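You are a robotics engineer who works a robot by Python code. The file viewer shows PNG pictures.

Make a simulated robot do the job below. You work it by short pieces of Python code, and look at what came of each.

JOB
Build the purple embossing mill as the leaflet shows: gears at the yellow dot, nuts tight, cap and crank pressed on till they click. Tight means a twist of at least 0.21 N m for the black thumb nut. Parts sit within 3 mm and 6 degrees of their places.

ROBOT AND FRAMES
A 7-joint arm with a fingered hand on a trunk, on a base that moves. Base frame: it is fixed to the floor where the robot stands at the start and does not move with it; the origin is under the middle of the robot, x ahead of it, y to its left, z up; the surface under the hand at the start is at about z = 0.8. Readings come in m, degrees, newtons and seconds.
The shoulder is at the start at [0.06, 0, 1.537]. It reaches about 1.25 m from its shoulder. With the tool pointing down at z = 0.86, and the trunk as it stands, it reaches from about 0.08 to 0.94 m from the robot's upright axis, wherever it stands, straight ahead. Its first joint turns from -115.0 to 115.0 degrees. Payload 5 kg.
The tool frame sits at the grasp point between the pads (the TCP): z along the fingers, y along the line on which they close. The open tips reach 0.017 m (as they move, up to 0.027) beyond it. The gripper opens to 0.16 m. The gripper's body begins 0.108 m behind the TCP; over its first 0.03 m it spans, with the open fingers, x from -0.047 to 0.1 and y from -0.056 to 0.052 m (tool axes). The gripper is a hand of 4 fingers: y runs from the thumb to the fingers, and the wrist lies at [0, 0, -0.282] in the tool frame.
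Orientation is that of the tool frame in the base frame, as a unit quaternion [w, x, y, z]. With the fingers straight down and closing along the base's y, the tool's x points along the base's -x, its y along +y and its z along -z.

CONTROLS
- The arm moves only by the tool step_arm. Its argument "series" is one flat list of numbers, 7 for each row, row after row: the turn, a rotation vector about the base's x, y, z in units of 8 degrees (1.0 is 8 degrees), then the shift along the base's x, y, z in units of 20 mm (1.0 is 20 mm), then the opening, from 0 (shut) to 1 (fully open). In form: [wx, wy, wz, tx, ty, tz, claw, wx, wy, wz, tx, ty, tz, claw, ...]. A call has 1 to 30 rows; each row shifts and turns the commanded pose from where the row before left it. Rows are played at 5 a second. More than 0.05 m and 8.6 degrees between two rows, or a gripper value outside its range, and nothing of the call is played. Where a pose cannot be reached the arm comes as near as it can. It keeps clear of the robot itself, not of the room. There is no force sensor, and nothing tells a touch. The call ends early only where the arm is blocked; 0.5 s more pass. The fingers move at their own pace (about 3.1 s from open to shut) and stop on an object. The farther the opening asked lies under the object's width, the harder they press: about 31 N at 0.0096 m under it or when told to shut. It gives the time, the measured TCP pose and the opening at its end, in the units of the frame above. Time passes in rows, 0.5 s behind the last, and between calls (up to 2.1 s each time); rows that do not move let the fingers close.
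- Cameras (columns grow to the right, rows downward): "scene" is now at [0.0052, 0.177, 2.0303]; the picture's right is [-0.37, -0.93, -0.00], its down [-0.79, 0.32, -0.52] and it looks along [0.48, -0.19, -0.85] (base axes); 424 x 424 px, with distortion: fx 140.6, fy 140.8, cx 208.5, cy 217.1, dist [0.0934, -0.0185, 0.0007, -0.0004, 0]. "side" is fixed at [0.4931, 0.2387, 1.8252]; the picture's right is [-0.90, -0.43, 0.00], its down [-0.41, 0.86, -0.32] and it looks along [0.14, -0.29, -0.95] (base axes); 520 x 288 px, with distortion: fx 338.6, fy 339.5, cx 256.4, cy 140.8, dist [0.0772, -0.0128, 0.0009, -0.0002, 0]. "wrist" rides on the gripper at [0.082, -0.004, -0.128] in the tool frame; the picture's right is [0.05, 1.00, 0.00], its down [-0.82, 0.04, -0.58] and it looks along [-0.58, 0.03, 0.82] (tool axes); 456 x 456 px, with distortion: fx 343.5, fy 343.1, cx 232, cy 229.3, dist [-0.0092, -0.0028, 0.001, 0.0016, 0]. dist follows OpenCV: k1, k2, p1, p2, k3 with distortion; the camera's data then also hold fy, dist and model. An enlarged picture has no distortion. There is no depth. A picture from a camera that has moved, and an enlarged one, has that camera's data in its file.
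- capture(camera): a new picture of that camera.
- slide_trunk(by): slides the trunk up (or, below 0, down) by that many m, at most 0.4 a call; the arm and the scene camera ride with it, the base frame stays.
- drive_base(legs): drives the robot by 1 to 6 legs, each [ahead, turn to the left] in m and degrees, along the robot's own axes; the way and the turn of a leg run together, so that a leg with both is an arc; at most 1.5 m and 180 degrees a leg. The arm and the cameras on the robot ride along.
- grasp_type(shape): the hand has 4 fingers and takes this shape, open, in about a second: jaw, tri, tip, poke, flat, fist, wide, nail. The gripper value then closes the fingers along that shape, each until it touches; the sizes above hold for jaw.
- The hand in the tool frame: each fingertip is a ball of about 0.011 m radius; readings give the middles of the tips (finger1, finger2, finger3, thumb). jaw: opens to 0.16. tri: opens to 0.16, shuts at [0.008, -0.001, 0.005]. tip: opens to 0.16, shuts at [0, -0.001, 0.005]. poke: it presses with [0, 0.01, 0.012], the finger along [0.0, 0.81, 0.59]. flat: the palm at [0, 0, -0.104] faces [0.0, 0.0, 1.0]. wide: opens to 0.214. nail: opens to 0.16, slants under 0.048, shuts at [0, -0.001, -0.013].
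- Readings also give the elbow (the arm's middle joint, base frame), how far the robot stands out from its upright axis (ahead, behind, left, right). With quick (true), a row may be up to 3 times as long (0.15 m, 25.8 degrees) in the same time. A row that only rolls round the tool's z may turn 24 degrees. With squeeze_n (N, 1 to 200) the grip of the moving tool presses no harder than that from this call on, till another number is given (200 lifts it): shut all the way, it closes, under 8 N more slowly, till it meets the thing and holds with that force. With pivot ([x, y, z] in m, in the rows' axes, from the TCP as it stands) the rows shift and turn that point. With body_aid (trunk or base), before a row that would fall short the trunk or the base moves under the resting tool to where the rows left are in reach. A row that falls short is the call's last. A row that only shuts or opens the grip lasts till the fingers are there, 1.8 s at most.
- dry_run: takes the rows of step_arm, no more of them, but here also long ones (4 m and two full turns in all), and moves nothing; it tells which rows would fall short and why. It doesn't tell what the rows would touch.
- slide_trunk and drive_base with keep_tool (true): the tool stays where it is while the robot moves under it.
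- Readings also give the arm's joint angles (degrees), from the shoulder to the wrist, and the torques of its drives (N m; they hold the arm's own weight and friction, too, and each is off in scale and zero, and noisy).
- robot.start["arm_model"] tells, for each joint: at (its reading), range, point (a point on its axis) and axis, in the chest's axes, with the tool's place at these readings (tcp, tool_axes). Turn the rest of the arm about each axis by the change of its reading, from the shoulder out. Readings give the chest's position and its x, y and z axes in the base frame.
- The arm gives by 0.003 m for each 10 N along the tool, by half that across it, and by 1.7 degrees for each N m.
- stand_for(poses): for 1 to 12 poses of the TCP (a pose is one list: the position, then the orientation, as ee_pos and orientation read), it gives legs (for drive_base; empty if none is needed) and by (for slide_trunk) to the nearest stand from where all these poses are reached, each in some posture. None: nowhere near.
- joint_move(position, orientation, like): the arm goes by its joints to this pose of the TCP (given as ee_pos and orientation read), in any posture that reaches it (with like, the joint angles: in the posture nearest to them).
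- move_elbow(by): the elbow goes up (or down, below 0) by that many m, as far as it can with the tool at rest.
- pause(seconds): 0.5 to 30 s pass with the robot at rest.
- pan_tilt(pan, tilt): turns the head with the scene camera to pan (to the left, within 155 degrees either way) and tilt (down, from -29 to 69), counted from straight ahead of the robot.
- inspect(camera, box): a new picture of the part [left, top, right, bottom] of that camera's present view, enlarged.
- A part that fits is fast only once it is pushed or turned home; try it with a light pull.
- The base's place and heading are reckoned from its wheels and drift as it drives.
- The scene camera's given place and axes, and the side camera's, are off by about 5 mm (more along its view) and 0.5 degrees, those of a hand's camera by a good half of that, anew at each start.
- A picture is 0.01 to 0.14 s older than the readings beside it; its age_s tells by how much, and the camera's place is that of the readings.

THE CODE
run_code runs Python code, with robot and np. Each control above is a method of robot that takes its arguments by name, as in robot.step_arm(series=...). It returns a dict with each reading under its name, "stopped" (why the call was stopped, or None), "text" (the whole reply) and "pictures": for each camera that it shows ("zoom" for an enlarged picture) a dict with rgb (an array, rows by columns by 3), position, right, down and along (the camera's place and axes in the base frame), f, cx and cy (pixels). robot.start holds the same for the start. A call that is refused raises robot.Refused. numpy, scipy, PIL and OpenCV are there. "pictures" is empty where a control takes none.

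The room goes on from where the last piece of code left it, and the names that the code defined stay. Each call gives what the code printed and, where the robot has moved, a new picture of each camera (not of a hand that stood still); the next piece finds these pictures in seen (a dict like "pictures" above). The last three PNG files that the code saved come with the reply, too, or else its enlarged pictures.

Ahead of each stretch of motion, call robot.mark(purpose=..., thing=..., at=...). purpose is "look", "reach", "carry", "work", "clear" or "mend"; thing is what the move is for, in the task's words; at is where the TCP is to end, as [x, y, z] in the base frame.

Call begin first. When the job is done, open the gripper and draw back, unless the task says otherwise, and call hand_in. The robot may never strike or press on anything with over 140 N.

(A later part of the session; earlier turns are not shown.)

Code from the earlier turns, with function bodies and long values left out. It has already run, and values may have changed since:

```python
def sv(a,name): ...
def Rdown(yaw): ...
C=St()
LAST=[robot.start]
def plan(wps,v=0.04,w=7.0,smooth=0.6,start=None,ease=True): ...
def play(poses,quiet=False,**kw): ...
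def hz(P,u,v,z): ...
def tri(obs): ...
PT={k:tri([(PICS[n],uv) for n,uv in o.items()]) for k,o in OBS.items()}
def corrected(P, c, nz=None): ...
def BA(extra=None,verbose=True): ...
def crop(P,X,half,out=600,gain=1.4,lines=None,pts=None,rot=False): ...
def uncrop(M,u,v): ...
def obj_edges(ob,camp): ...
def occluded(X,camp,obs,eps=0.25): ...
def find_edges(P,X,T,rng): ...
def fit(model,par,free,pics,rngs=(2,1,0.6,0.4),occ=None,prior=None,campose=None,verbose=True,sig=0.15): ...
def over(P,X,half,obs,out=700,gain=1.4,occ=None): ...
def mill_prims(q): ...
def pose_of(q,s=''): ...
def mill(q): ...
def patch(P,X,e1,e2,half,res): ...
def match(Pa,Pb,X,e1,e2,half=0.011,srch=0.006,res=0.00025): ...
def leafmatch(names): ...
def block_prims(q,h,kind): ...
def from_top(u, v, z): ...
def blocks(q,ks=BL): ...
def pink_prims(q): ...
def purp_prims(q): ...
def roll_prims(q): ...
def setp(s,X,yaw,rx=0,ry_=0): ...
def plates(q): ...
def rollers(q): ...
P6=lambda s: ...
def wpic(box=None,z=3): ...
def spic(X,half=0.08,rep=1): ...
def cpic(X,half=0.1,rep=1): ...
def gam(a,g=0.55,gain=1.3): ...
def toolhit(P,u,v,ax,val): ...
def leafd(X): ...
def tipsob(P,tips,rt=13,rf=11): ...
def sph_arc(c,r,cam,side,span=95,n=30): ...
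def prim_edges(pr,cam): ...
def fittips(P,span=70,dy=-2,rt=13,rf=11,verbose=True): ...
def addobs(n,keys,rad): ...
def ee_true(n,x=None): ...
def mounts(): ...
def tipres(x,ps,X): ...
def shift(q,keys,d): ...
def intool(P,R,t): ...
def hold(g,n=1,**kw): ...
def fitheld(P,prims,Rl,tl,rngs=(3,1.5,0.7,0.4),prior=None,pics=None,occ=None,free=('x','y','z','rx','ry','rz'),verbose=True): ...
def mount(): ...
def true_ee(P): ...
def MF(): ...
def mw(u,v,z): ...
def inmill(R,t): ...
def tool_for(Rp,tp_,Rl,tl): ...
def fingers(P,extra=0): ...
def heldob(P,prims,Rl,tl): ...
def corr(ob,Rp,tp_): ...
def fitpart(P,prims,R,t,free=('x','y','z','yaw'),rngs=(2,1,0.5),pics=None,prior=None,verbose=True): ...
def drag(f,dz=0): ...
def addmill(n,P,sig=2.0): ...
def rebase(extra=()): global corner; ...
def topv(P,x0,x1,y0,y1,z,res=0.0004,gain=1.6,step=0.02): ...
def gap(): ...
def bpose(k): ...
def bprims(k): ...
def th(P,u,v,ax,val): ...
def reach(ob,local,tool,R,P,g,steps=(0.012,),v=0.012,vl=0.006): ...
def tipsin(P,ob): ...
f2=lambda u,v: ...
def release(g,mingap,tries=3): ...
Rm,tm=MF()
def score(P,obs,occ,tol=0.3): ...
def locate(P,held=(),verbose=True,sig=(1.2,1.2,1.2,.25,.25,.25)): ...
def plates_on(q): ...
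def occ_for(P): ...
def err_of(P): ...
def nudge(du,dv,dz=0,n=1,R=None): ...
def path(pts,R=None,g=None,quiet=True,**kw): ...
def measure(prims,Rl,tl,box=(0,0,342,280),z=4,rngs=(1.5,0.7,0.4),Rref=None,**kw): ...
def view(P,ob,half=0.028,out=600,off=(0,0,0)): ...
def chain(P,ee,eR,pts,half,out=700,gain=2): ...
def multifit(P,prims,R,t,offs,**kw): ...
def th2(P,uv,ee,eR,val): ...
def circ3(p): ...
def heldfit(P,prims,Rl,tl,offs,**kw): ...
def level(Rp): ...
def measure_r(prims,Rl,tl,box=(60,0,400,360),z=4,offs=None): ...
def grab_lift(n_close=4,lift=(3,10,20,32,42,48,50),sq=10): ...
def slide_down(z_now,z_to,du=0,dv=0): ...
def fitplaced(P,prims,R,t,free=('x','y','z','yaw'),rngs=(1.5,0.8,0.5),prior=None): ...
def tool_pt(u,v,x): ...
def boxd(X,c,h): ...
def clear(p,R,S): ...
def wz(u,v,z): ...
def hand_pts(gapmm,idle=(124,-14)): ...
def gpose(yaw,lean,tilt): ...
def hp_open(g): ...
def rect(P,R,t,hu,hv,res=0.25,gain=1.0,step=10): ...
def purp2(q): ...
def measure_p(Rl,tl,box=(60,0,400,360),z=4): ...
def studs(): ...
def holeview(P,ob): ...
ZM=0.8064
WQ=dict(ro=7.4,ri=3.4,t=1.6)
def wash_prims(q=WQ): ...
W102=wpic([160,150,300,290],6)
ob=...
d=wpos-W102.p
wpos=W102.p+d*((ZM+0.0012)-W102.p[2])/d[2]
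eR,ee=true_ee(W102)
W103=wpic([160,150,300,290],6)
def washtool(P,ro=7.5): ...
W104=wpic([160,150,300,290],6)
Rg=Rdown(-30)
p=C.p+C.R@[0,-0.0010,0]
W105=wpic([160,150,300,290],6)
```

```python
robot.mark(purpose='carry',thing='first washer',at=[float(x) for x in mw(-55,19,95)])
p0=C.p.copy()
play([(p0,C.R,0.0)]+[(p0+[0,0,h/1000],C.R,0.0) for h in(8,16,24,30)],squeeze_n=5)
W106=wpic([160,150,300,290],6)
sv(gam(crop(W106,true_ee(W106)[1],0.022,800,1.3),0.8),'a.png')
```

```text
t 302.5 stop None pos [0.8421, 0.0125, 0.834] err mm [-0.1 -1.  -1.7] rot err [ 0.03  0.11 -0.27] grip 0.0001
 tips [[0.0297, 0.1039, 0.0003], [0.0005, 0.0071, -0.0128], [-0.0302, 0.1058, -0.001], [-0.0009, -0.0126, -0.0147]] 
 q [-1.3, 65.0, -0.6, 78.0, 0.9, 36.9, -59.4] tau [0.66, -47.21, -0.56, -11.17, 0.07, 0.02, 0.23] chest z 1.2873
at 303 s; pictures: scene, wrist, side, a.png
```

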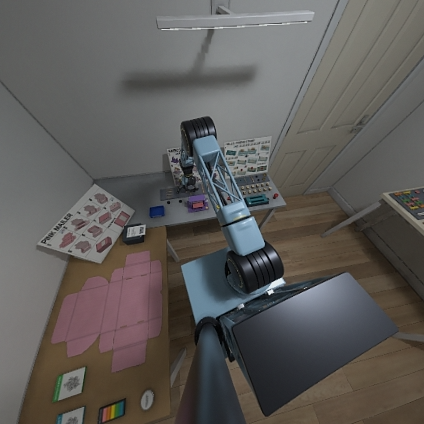

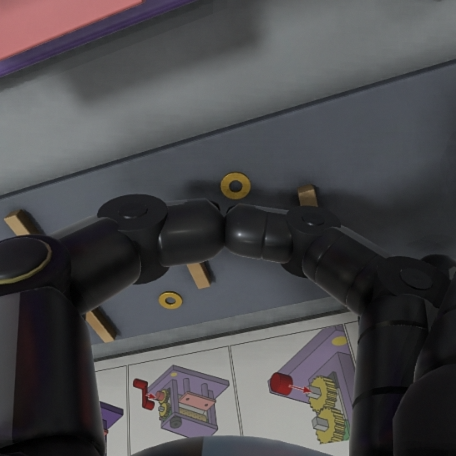

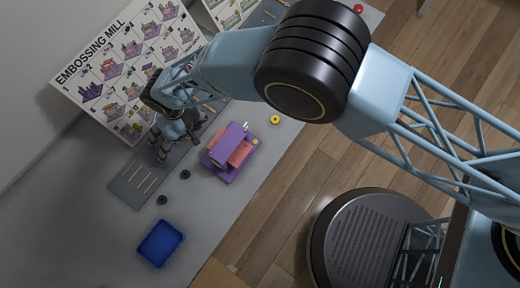

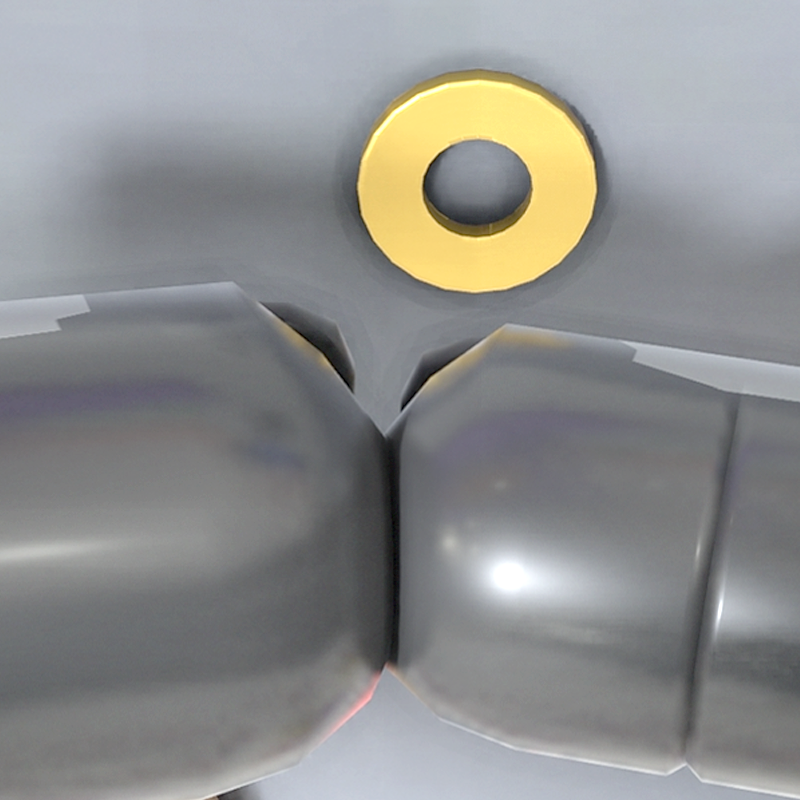

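```python
wpos=wpos+Rg@[0,0.005,0];o=washtool(W106);wpos=o[0][1].copy()
eR,ee=true_ee(W106)
d=wpos-W106.p;wpos=W106.p+d*(0.8082-W106.p[2])/d[2]
robot.mark(purpose='mend',thing='first washer (pinch it again)',at=[float(x) for x in wpos])
p=wpos-Rg@np.array([0,0.0,0])/1000+(C.p-ee);p[2]=0.8062;print(p)
play([(C.p+[0,0,-0.002],C.R,0.13),(C.p+[0,0,-0.005],Rg,0.13),(p+[0,0,0.016],Rg,0.13),(p+[0,0,0.011],Rg,0.13),(p+[0,0,0.007],Rg,0.13),(p+[0,0,0.004],Rg,0.13),(p+[0,0,0.0015],Rg,0.13),(p,Rg,0.13),(p+[0,0,0.0001],Rg,0.105),(p,Rg,0.082),(p+[0,0,0.0001],Rg,0.058)])
W107=wpic([160,150,300,290],6);o=washtool(W107)
sv(gam(crop(W107,true_ee(W107)[1],0.018,800,1.3),0.7),'a.png')
```

```text
scores [48, 48, 48, 48, 48, 48, 14, 13, 12] shift [-2.2   0.21 -1.02]
washer [0.8448 0.0159 0.8066] in tool [-0.48  4.58 27.55]
[0.84417965 0.01752231 0.8062    ]
t 306.2 stop None pos [0.8474, 0.0173, 0.8073] err mm [ 3.2 -0.2  1. ] rot err [ 0.24 -0.42 -0.38] grip 0.0095
 tips [[0.0293, 0.1179, -0.0107], [-0.0004, 0.0125, -0.0141], [-0.0298, 0.1178, -0.0093], [-0.0004, -0.017, -0.0148]] 
 q [-1.3, 67.8, -0.3, 76.2, 0.9, 35.7, -59.3] tau [0.82, -45.4, 0.07, -9.75, -0.11, 0.02, 0.13] chest z 1.2873
scores [34, 34, 17, 14, 13, 13, 12, 11, 11] shift [ 2.59 -0.64 -0.78]
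washer [0.8466 0.0156 0.8074] in tool [ 0.52 -1.41 -0.23]
at 306 s; pictures: scene, wrist, side, a.png
```

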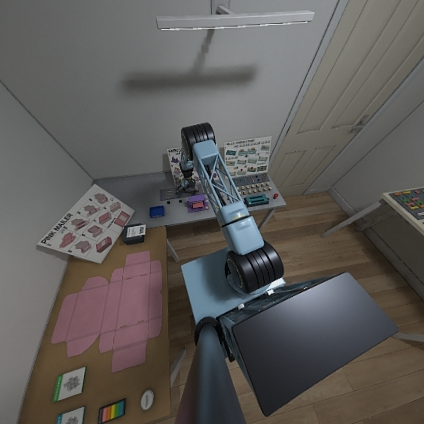

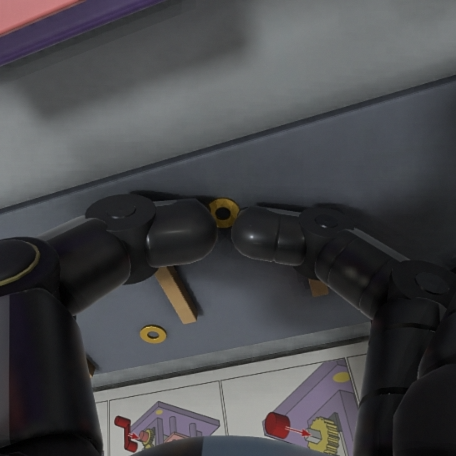

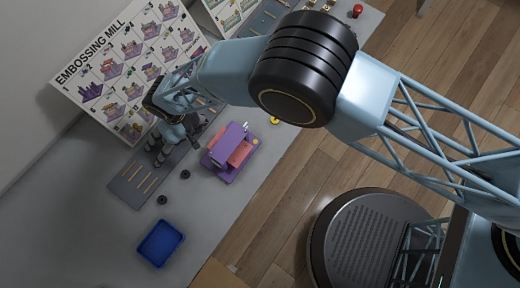

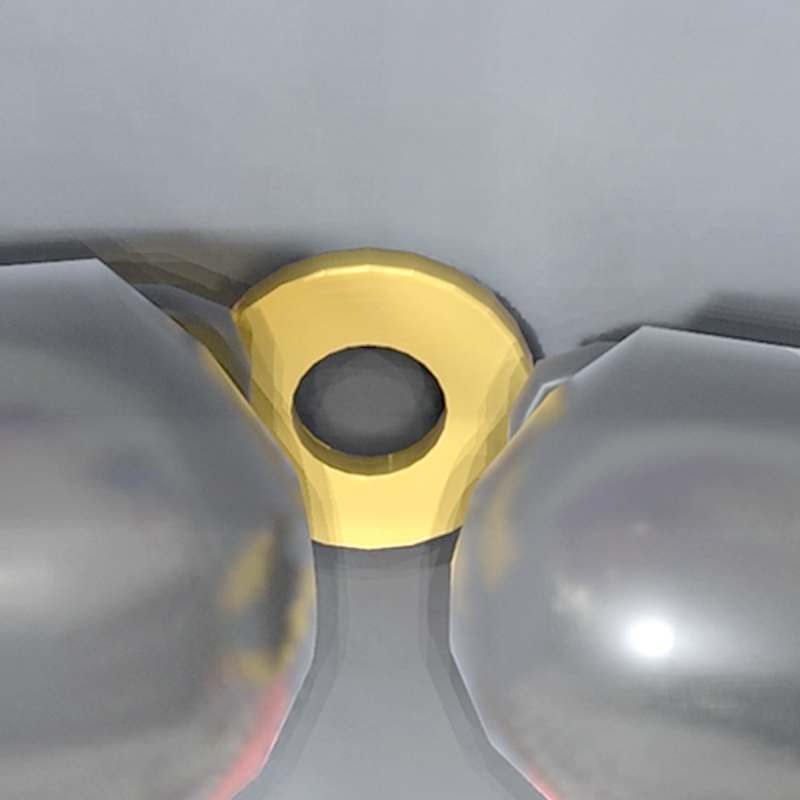

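```python
play([(C.p,C.R,0.0)],squeeze_n=4);print(gap())
W108=wpic([160,150,300,290],6)
sv(gam(crop(W108,true_ee(W108)[1],0.018,800,1.3),0.7),'a.png')
```

```text
t 307.4 stop None pos [0.8476, 0.0176, 0.8077] err mm [3.4 0.1 1.4] rot err [ 0.24 -0.42 -0.38] grip 0.0002
 tips [[0.0297, 0.1184, -0.009], [0.0, 0.0084, -0.0127], [-0.0298, 0.1178, -0.0093], [0.0001, -0.0114, -0.0137]] 
 q [-1.4, 67.8, -0.3, 76.1, 0.9, 35.8, -59.2] tau [1.68, -43.64, -0.17, -9.57, -0.01, 0.4, 0.2] chest z 1.2874
-4.200000000000003
at 307 s; pictures: scene, wrist, side, a.png
```

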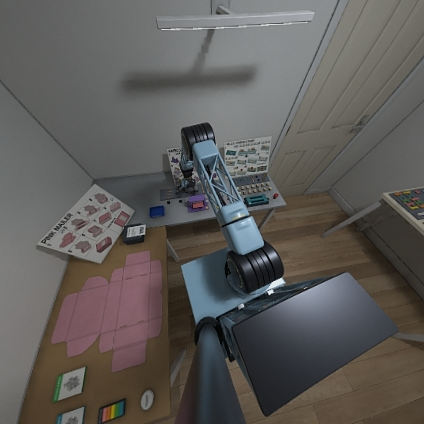

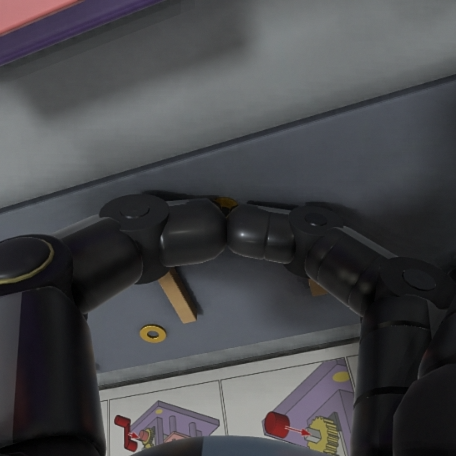

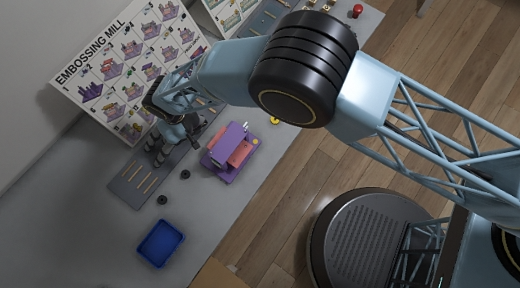

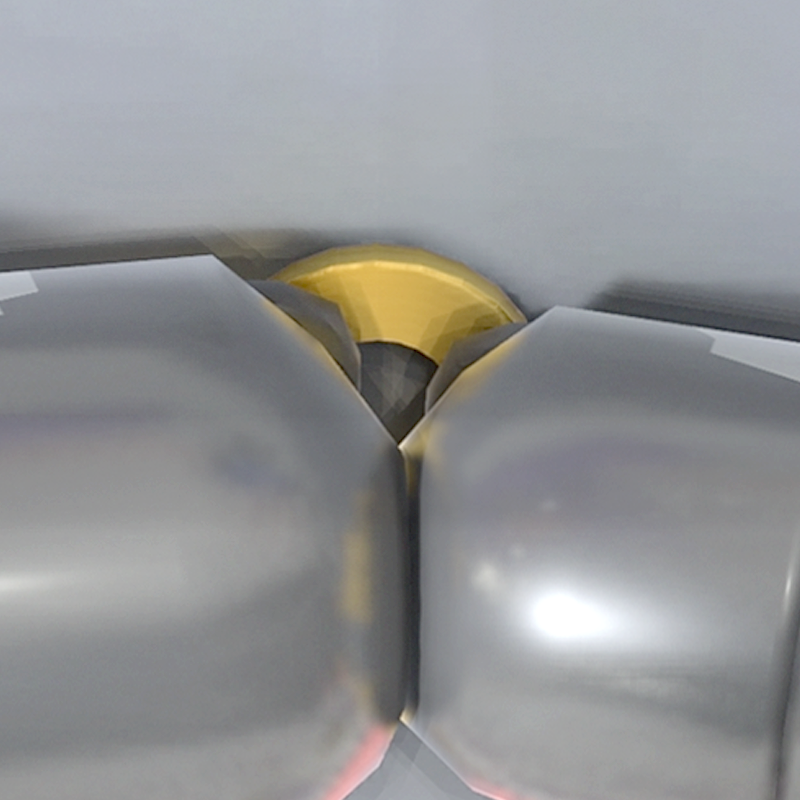

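```python
Rg=gpose(-30,0,3)
p=C.p+C.R@[0,-0.0008,0];p[2]=0.8025
up=np.array([0,0,1e-3])
play([(p+up*9,Rg,0.0),(p+up*9.2,Rg,0.12),(p+up*9,Rg,0.12),(p+up*8.5,Rg,0.12),(p+up*7.5,Rg,0.12)],quiet=True,squeeze_n=5);print(gap(),LAST[0]['fingertips'])
play([(p+up*4,Rg,0.12),(p+up*1.5,Rg,0.12),(p,Rg,0.12)])
W109=wpic([160,150,300,290],6);o=washtool(W109)
sv(gam(crop(W109,true_ee(W109)[1],0.018,800,1.3),0.7),'a.png')
```

```text
17.999999999999993 [[0.0298, 0.121, -0.0116], [0.0, 0.0201, -0.012], [-0.0298, 0.1178, -0.0093], [0.0001, -0.0219, -0.0141]]
t 310.5 stop None pos [0.8466, 0.0161, 0.8073] err mm [ 2.8 -0.7  4.8] rot err [ 0.27 -0.21 -0.27] grip 0.0203
 tips [[0.0294, 0.1175, -0.0075], [0.0006, 0.0191, -0.0137], [-0.0296, 0.1189, -0.009], [0.0001, -0.0219, -0.0141]] 
 q [1.2, 67.4, 2.1, 77.5, 1.7, 33.5, -61.6] tau [1.08, -38.87, 1.0, -7.68, 0.13, -0.16, 0.23] chest z 1.2871
scores [48, 48, 48, 48, 47, 12, 12, 12, 11] shift [ 1.83 -0.91 -0.92]
washer [0.8458 0.0154 0.8073] in tool [ 0.71  0.86 -0.39]
at 311 s; pictures: scene, wrist, side, a.png
```

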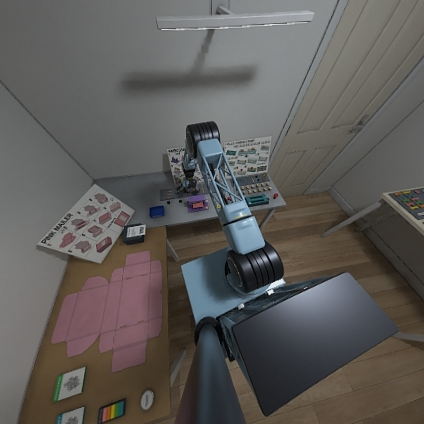

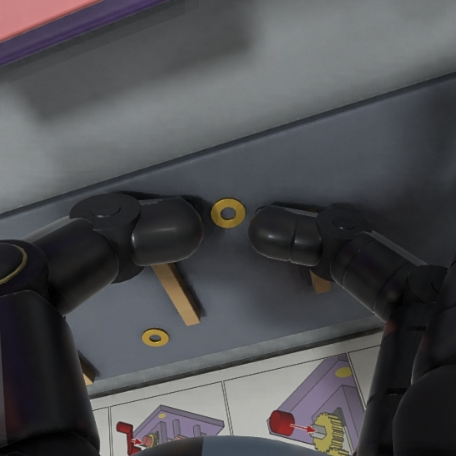

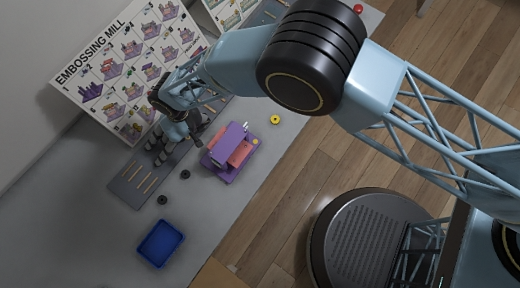

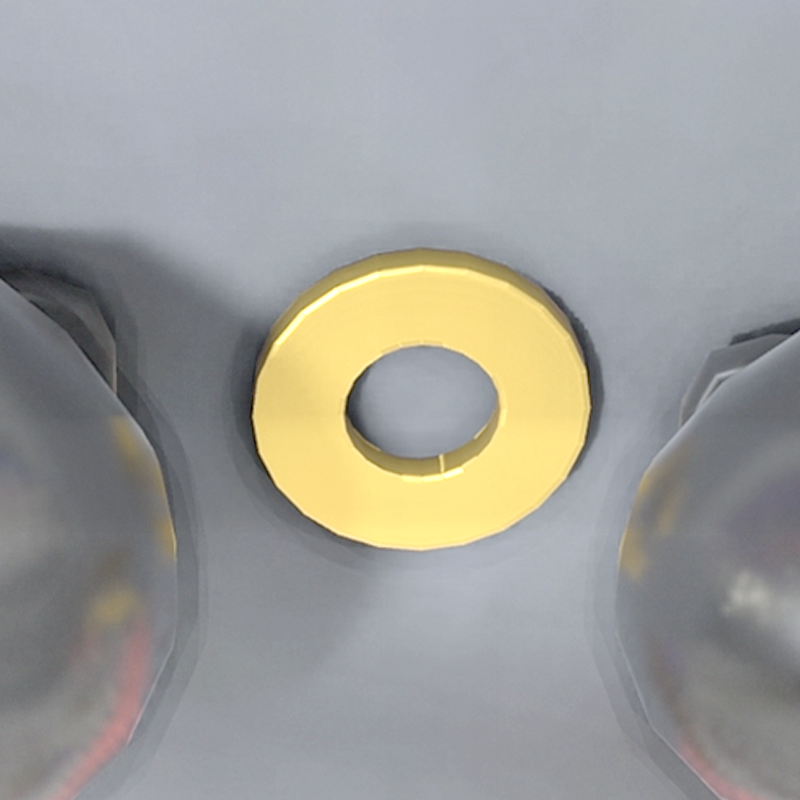

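```python
p=C.p.copy()
play([(p+up*0.1,Rg,0.10),(p,Rg,0.08),(p+up*0.1,Rg,0.06),(p,Rg,0.04)])
W110=wpic([160,150,300,290],6)
sv(gam(crop(W110,true_ee(W110)[1],0.018,800,1.3),0.7),'a.png')
```

```text
t 312.1 stop None pos [0.8463, 0.0167, 0.8047] err mm [ 2.5 -0.1  2.2] rot err [ 0.68 -0.44 -0.16] grip 0.01
 tips [[0.0298, 0.111, -0.0025], [-0.0002, 0.0127, -0.0134], [-0.0298, 0.1098, -0.0025], [0.0005, -0.0175, -0.0155]] 
 q [1.5, 67.3, 2.4, 77.8, 1.8, 32.9, -61.9] tau [1.09, -42.18, 0.6, -7.65, -0.25, 0.42, 0.2] chest z 1.287
at 312 s; pictures: scene, wrist, side, a.png
```

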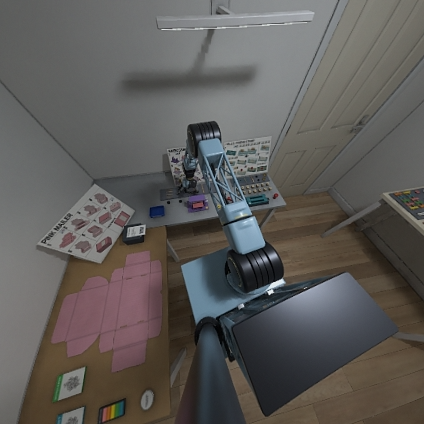

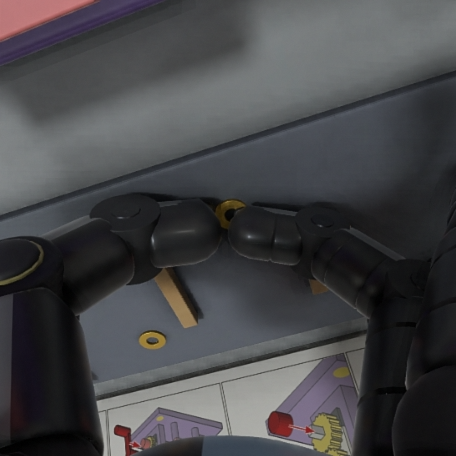

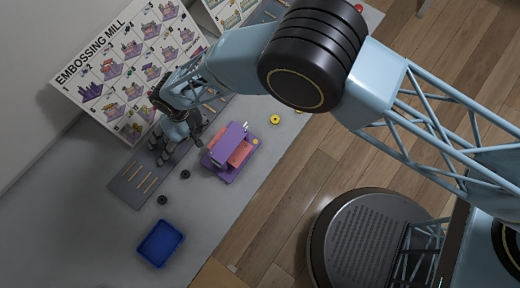

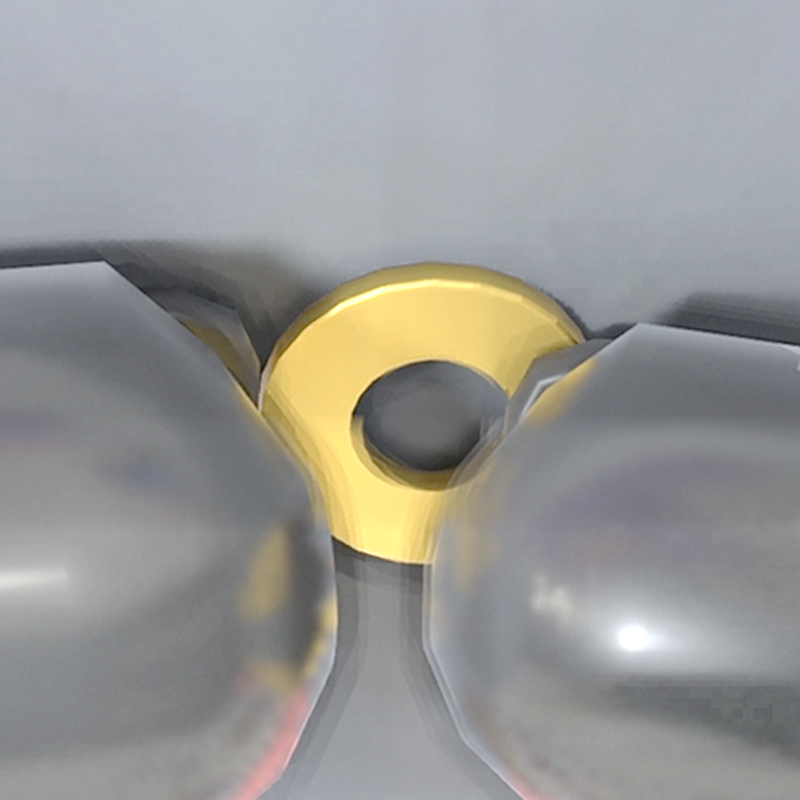

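```python
Rg=gpose(-30,0,-0.5)
p=C.p+C.R@[0,0.0008,0];p[2]=0.8025
play([(p+up*6,C.R,0.13),(p+up*10,C.R,0.13),(p+up*11,Rg,0.13),(p+up*11.1,Rg,0.13),(p+up*11,Rg,0.13),(p+up*11.1,Rg,0.11),(p+up*11,Rg,0.09),(p+up*10.9,Rg,0.07),(p+up*10,Rg,0.07),(p+up*9,Rg,0.07),(p+up*8.5,Rg,0.07)]);print(gap())
W111=wpic([160,150,300,290],6);wpos=o[0][1];o=washtool(W111)
sv(gam(crop(W111,true_ee(W111)[1],0.018,800,1.3),0.7),'a.png')
```

```text
t 316.1 stop None pos [0.8445, 0.0192, 0.8114] err mm [0.3 1.7 0.4] rot err [-0.01 -0.13 -0.13] grip 0.0123
 tips [[0.0299, 0.1247, -0.015], [0.0007, 0.0154, -0.0117], [-0.0299, 0.1214, -0.0121], [0.0005, -0.019, -0.0141]] 
 q [-1.9, 67.6, -0.8, 76.1, 0.4, 36.5, -58.5] tau [0.25, -47.33, -0.68, -12.11, 0.14, -0.14, 0.24] chest z 1.2883
10.399999999999999
scores [34, 12, 12, 12, 12, 12, 11, 11, 11] shift [ 2.36  3.7  -0.  ]
washer [0.8482 0.0191 0.8073] in tool [-0.2   3.27  3.02]
at 316 s; pictures: scene, wrist, side, a.png
```

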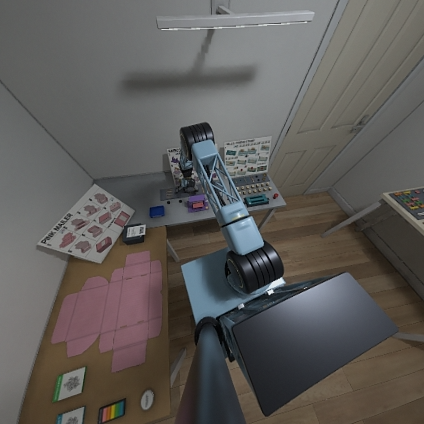

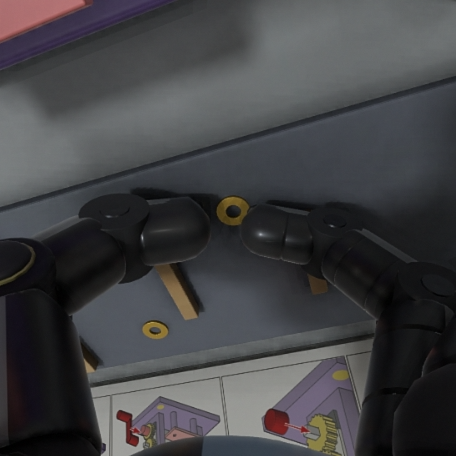

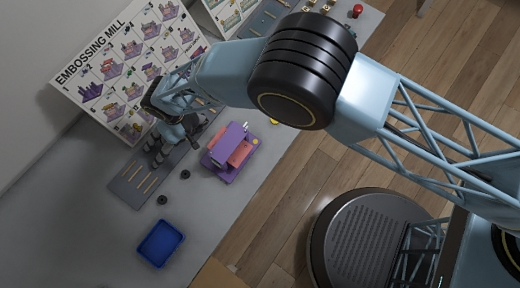

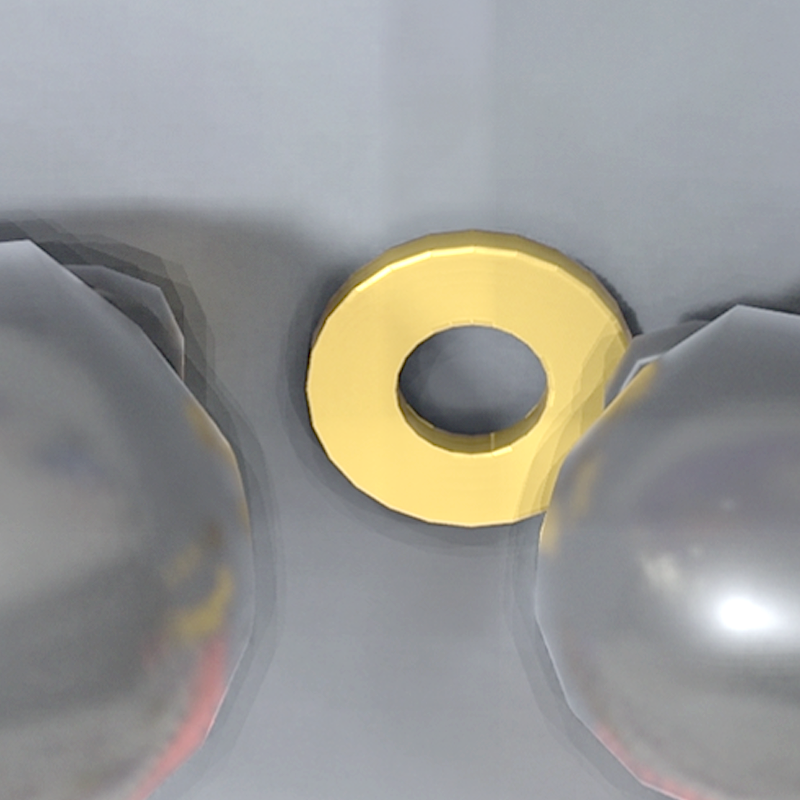

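```python
p=C.p+C.R@[0,0.0035,0];z0=C.p[2];p[2]=0.803
play([(np.r_[p[:2],z0],Rg,0.07),(np.r_[p[:2],z0-0.0005],Rg,0.07),(p+up*4.5,Rg,0.07),(p+up*2,Rg,0.07),(p,Rg,0.07)]);print(gap())
W112=wpic([160,150,300,290],6)
sv(gam(crop(W112,true_ee(W112)[1],0.018,800,1.3),0.7),'a.png')
```

```text
t 317.6 stop None pos [0.8481, 0.0223, 0.8096] err mm [2.2 1.7 6.6] rot err [ 0.45 -0.61 -0.02] grip 0.0121
 tips [[0.0299, 0.1247, -0.015], [0.0001, 0.0133, -0.0139], [-0.0299, 0.1214, -0.0121], [0.0005, -0.019, -0.0141]] 
 q [-1.7, 67.9, -0.3, 75.7, 0.5, 36.0, -58.7] tau [3.18, -37.2, -0.97, -7.36, -0.28, -0.29, 0.23] chest z 1.2875
8.299999999999997
at 318 s; pictures: scene, wrist, side, a.png
```

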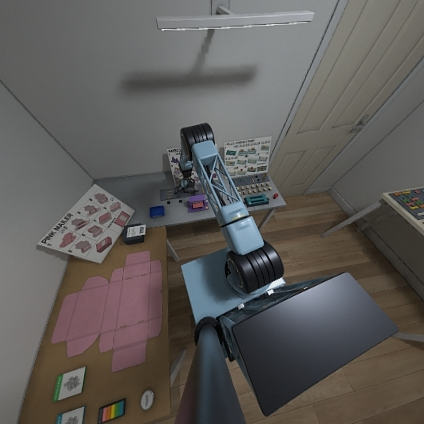

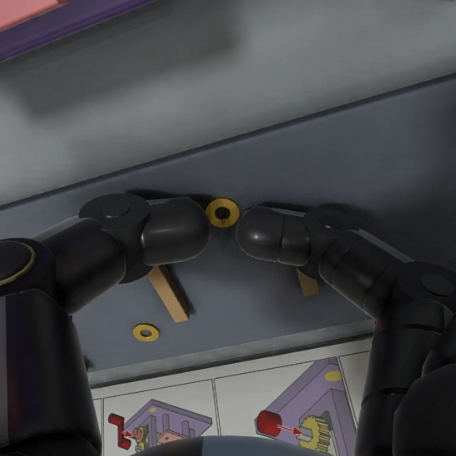

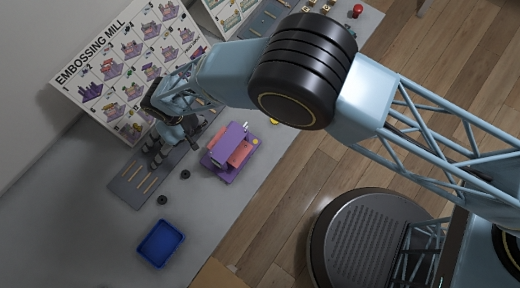

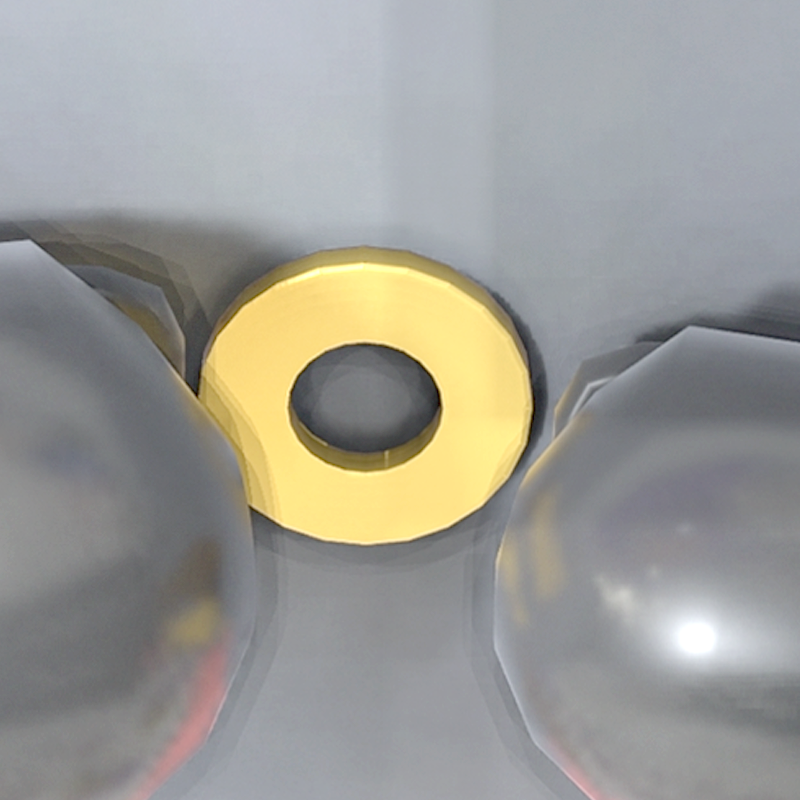

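```python
play([(C.p+up*0.05,Rg,0.035)],squeeze_n=5);print(gap())
W113=wpic([160,150,300,290],6)
sv(gam(crop(W113,true_ee(W113)[1],0.018,800,1.3),0.7),'a.png')
```

```text
t 319.0 stop None pos [0.8486, 0.0202, 0.8073] err mm [ 2.7 -0.4  4.2] rot err [ 1.25 -1.18 -0.27] grip 0.0056
 tips [[0.0295, 0.1202, -0.0099], [-0.0008, 0.0111, -0.0134], [-0.0301, 0.1174, -0.0079], [0.0001, -0.015, -0.014]] 
 q [-1.0, 67.8, 0.3, 76.1, 0.8, 35.2, -59.3] tau [1.08, -38.45, -0.96, -8.28, -0.41, -0.1, 0.23] chest z 1.2874
2.099999999999998
at 319 s; pictures: scene, wrist, side, a.png
```

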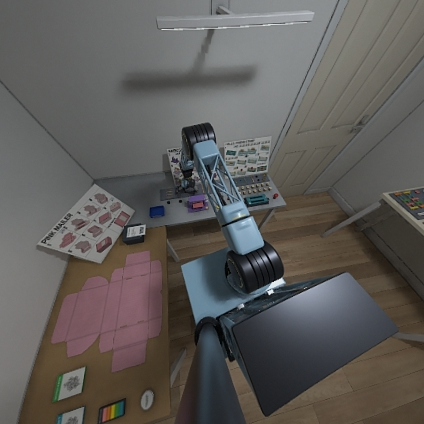

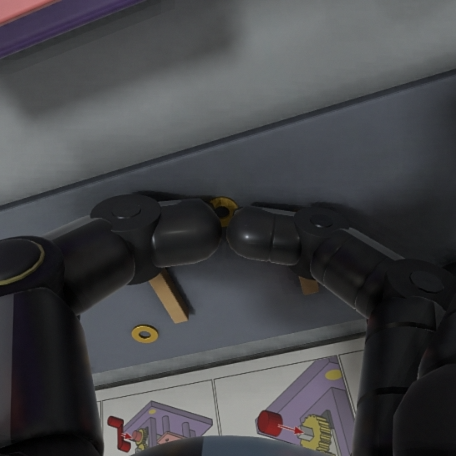

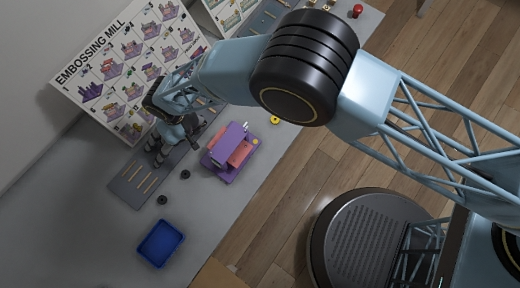

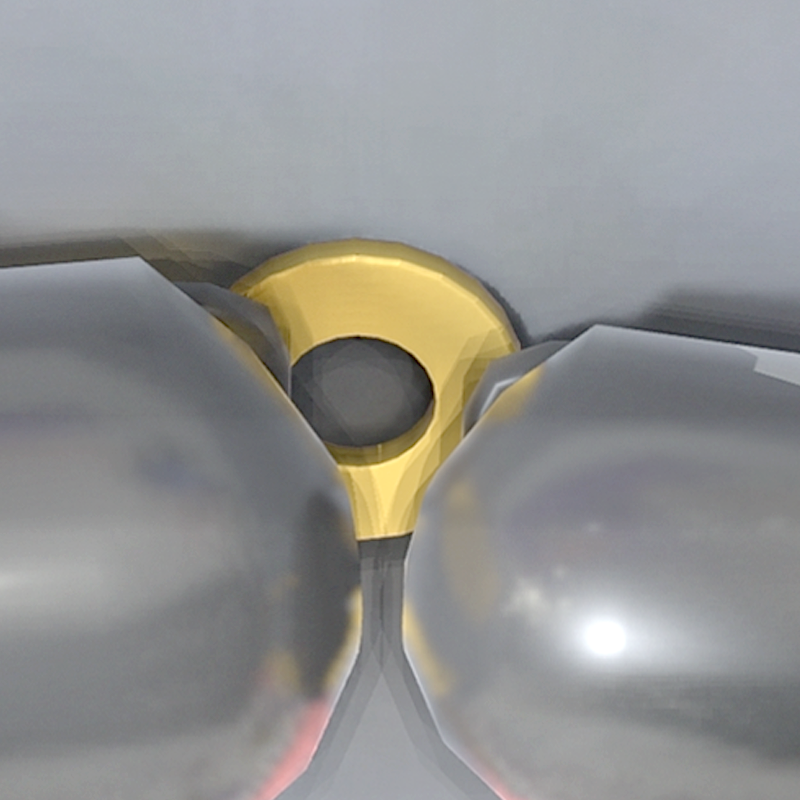

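```python
wpos=o[0][1].copy();print(Rm.T@(wpos-tm)*1000-[0,130,0])
Rg=Rdown(27.5);p=wpos.copy();p[2]=0.8085
robot.mark(purpose='mend',thing='first washer (pinch it clear of the rail)',at=[float(x) for x in p])
play([(C.p+up*6,C.R,0.035),(C.p+up*14,C.R,0.035)]+plan([(p+up*22,Rdown(-12),0.13),(p+up*22,Rdown(20),0.13),(p+up*14,Rg,0.13),(p+up*9,Rg,0.13,0.003)],start=(C.p+up*14,C.R,0.035),v=0.008,w=8))
W114=wpic([160,140,300,290],6);o=washtool(W114)
sv(gam(crop(W114,true_ee(W114)[1]-up*5,0.022,800,1.3),0.7),'a.png')
```

```text
[-43.95754146  12.36360417  -4.73242825]
t 321.9 stop None pos [0.8496, 0.019, 0.817] err mm [ 1.4 -0.1 -0.5] rot err [-0.05  0.22 -0.32] grip 0.0204
 tips [[0.0307, 0.1254, -0.0153], [-0.0012, 0.0213, -0.0115], [-0.0299, 0.1238, -0.0154], [-0.0007, -0.0236, -0.014]] 
 q [5.5, 68.0, 11.4, 75.5, -17.4, 38.3, -104.6] tau [0.57, -48.19, 2.68, -11.13, 0.22, 0.05, 0.17] chest z 1.2885
scores [48, 48, 48, 48, 48, 48, 12, 11, 11] shift [-0.89  1.23 -0.68]
washer [0.8473 0.0203 0.8066] in tool [1.   3.23 9.58]
at 322 s; pictures: scene, wrist, side, a.png
```

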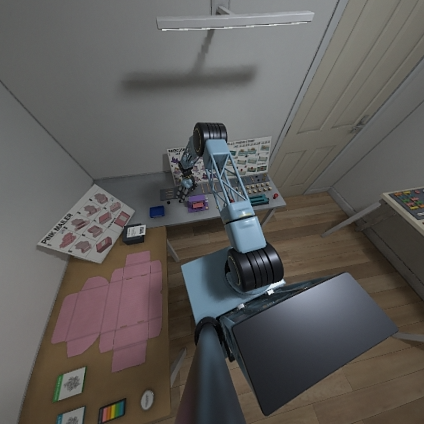

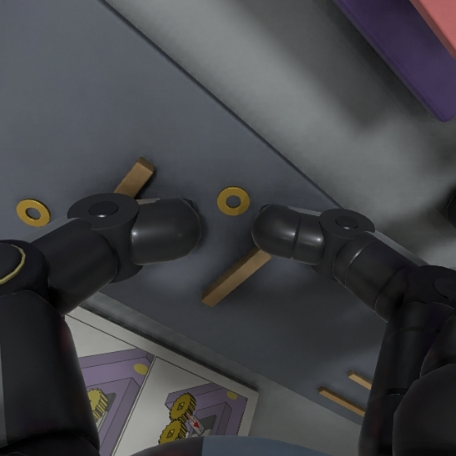

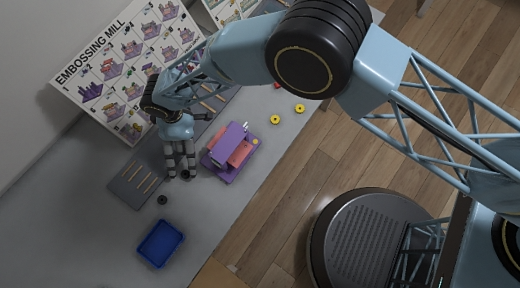

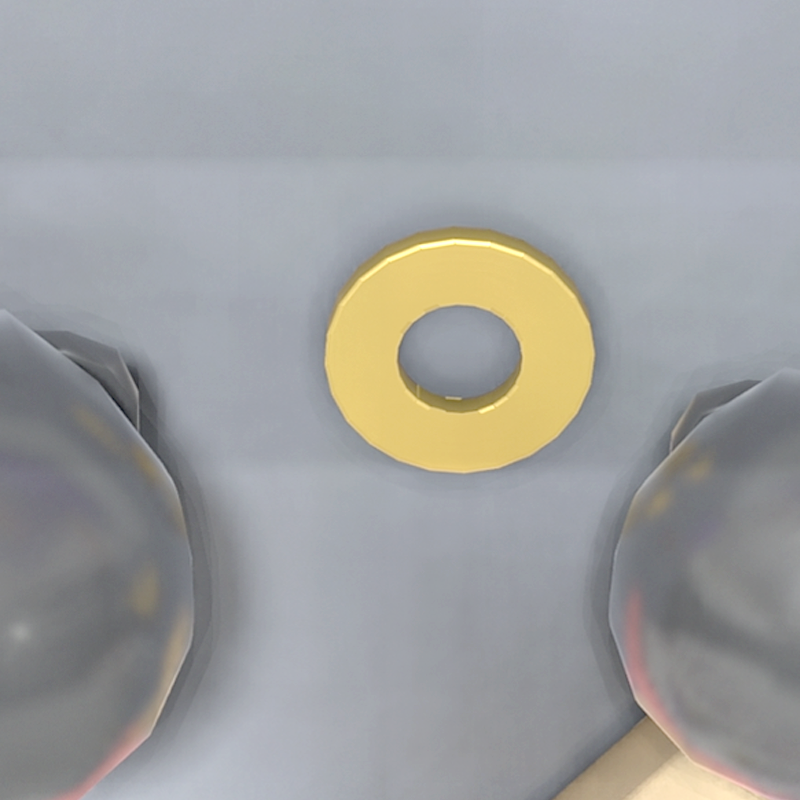

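```python
p=C.p+C.R@[0.0008,0.0030,0];z0=C.p[2];p[2]=z0-0.0125
for x in(30,-30):
    for y in(124,110):
        X=p+Rg@np.array([x,y,0])/1000;print(x,y,round(np.linalg.norm(X[:2]-PT['nut1'][:2])*1000,1),np.round(Rm.T@(X-tm)*1000-[0,130,0],1)[:2])
play([(p+up*10,Rg,0.125),(p+up*6.5,Rg,0.125),(p+up*3.5,Rg,0.105),(p+up*1.5,Rg,0.105),(p,Rg,0.105)]);print(gap())
W115=wpic([160,150,300,290],6);wpos=o[0][1];o=washtool(W115)
sv(gam(crop(W115,true_ee(W115)[1],0.018,800,1.3),0.7),'a.png')
```

```text
30 124 30.3 [-126.4  -89. ]
30 110 29.7 [-115.3  -80.6]
-30 124 32.0 [-162.7  -41.3]
-30 110 31.4 [-151.6  -32.8]
t 323.3 stop None pos [0.8469, 0.021, 0.8081] err mm [ 0.8 -0.4  3.1] rot err [-0.42 -0.22 -0.32] grip 0.0167
 tips [[0.0307, 0.1254, -0.0153], [0.0003, 0.0189, -0.0127], [-0.0304, 0.119, -0.0088], [-0.001, -0.0206, -0.0137]] 
 q [4.9, 68.6, 10.9, 75.7, -17.7, 37.2, -103.8] tau [-0.15, -42.99, 2.51, -9.91, 0.25, -0.46, 0.3] chest z 1.2886
15.5
scores [48, 48, 48, 48, 12, 11, 11, 11, 10] shift [0.58 1.09 0.7 ]
washer [0.8479 0.0214 0.8073] in tool [0.04 0.4  0.05]
at 323 s; pictures: scene, wrist, side, a.png
```

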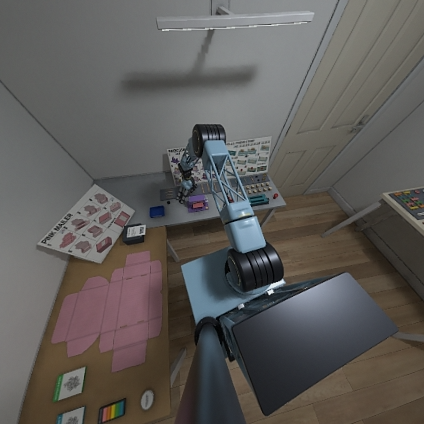

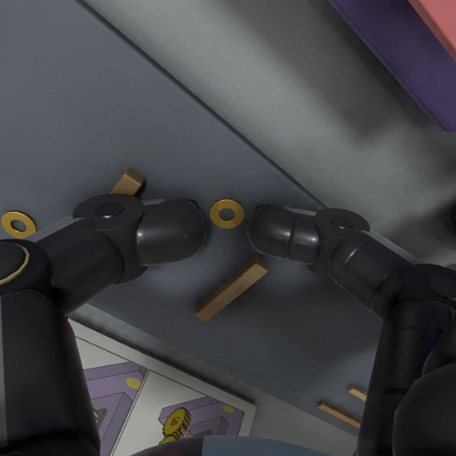

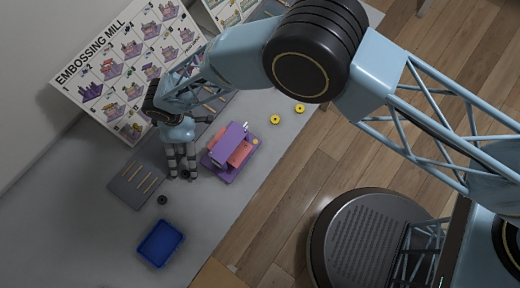

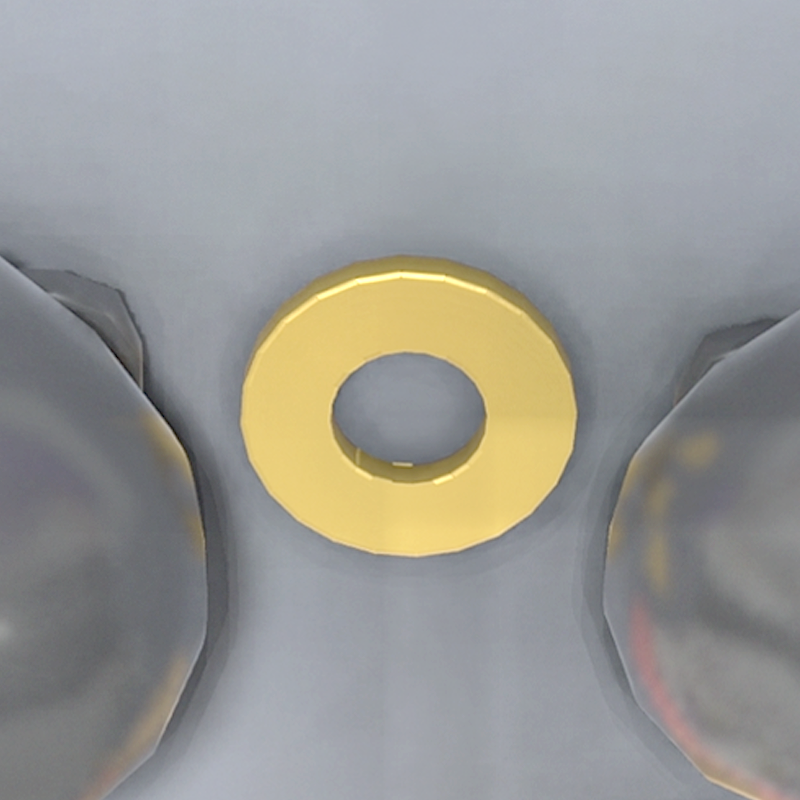

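```python
play([(p-up*0.4,Rg,0.083),(p-up*0.8,Rg,0.062),(p-up*1.0,Rg,0.04),(p-up*1.1,Rg,0.02)],squeeze_n=5);print(gap())
W116=wpic([160,150,300,290],6)
sv(gam(crop(W116,true_ee(W116)[1],0.018,800,1.3),0.7),'a.png')
```

```text
t 325.9 stop None pos [0.8476, 0.0196, 0.8063] err mm [ 1.5 -1.8  2.4] rot err [ 0.03 -0.11 -0.09] grip 0.0041
 tips [[0.0309, 0.1112, -0.0043], [0.0, 0.0081, -0.0139], [-0.0303, 0.1111, -0.0042], [0.0004, -0.0129, -0.0153]] 
 q [5.4, 69.0, 11.4, 75.3, -17.5, 37.4, -104.5] tau [2.0, -44.49, 2.8, -9.36, -0.03, 0.22, 0.25] chest z 1.2885
-3.0000000000000036
at 326 s; pictures: scene, wrist, side, a.png
```

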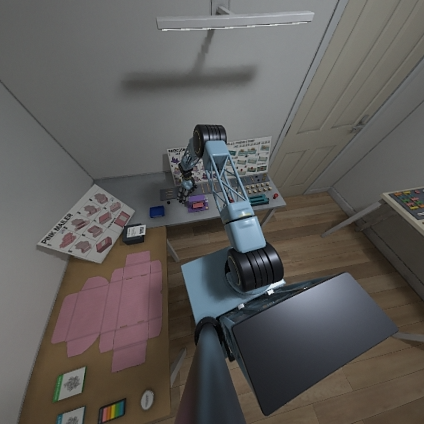

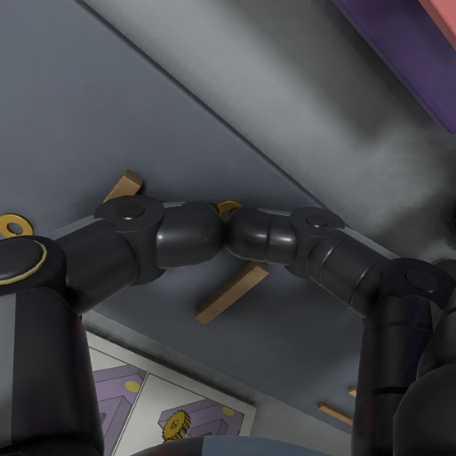

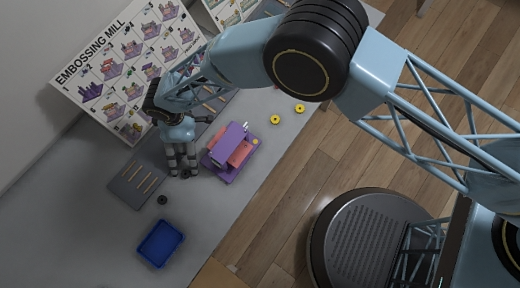

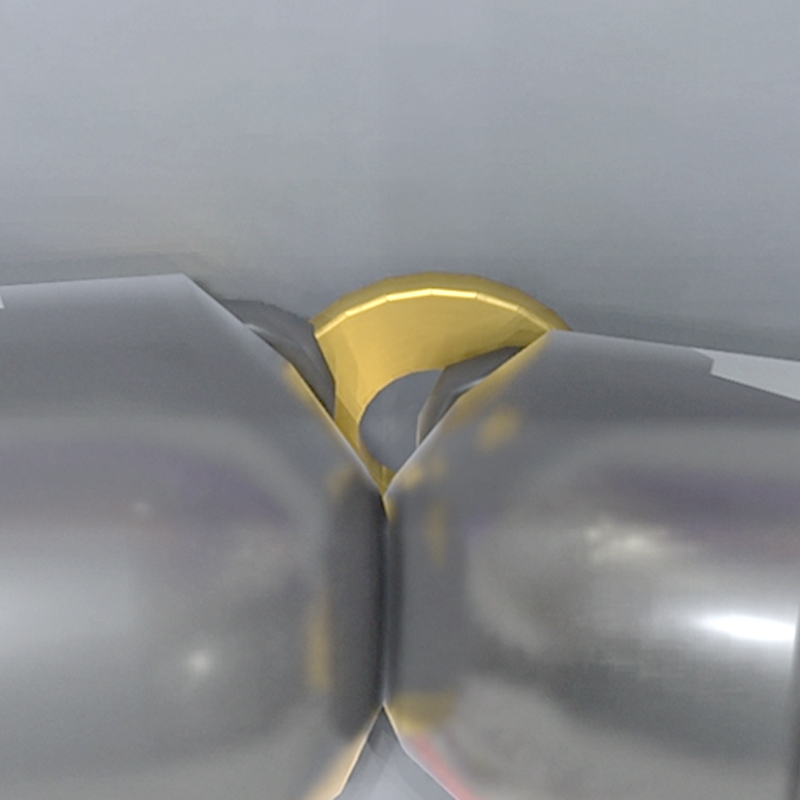

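```python
SD=spic([0.88,0.18,0.81],0.2)
c=mw(-200,130+30,0);c[2]=0.8068
sv(rect(SD,Rm,c,170,110,0.3,1.5,10),'a.png')
print(c)
```

```text
[0.89201573 0.16987242 0.8068    ]
at 326 s; pictures: a.png
```

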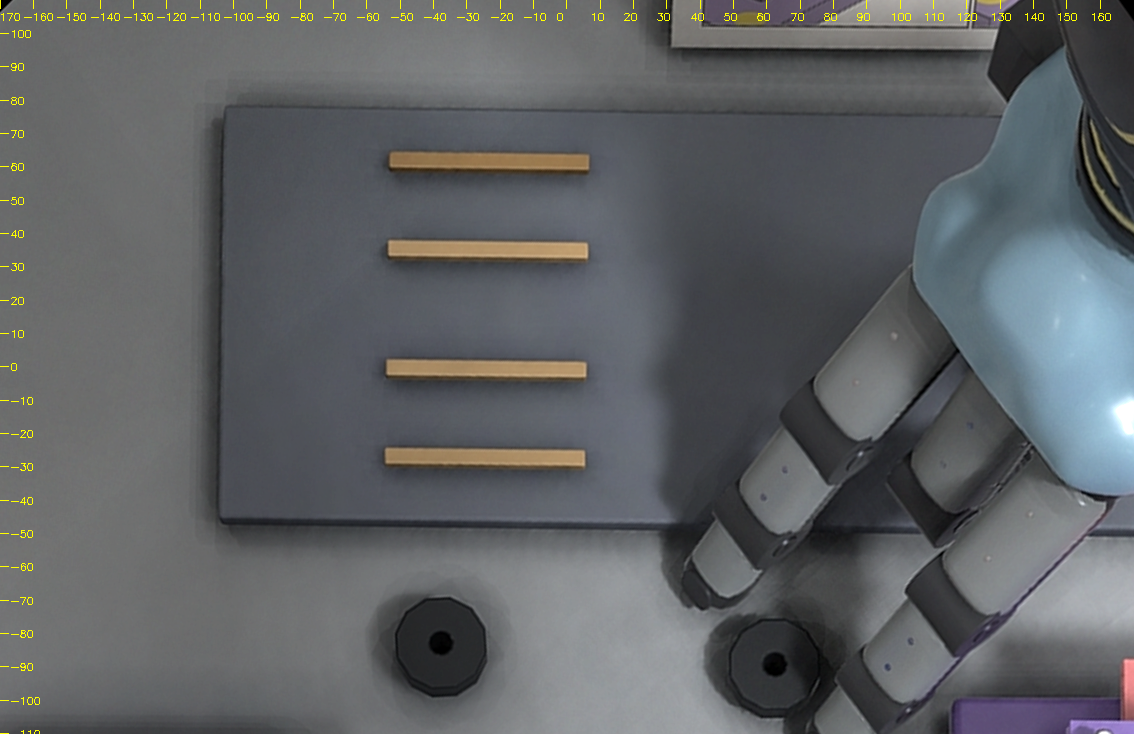

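```python
Rg=gpose(-10,0,5)
wp=C.p+C.R@[0,0.0016,0]+np.array([0.0010,-0.0005,0]);wp[2]=0.8085
robot.mark(purpose='reach',thing='first washer (to slide it to the corner of the mat)',at=[float(x) for x in wp])
R1=gpose(27.5,0,5)
play([(C.p+up*6,C.R,0.02),(C.p+up*13,R1,0.02),(C.p+up*18,gpose(22,0,5),0.02)]+plan([(wp+up*14,gpose(0,0,5),0.02),(wp+up*8,Rg,0.02),(wp+up*6,Rg,0.02,0.002)],start=(C.p+up*18,gpose(22,0,5),0.02),v=0.006,w=7))
W117=wpic([160,140,300,290],6)
sv(gam(crop(W117,true_ee(W117)[1]-up*3,0.018,800,1.3),0.7),'a.png')
o=washtool(W117)
```

```text
t 328.3 stop None pos [0.8464, 0.0215, 0.8133] err mm [ 0.  -0.8 -1.2] rot err [-0.16  0.01 -0.45] grip 0.0029
 tips [[0.0303, 0.121, -0.0115], [0.0001, 0.0121, -0.0116], [-0.0298, 0.1247, -0.0151], [0.0001, -0.0137, -0.0138]] 
 q [5.1, 67.5, 8.0, 76.8, -4.3, 35.3, -78.2] tau [1.33, -48.06, 2.64, -11.09, 0.09, -0.15, 0.17] chest z 1.2885
scores [29, 29, 29, 29, 29, 22, 14, 12, 10] shift [-0.15 -0.71  0.9 ]
washer [0.8472 0.0196 0.8075] in tool [ 1.13 -0.5   5.66]
at 328 s; pictures: scene, wrist, side, a.png
```

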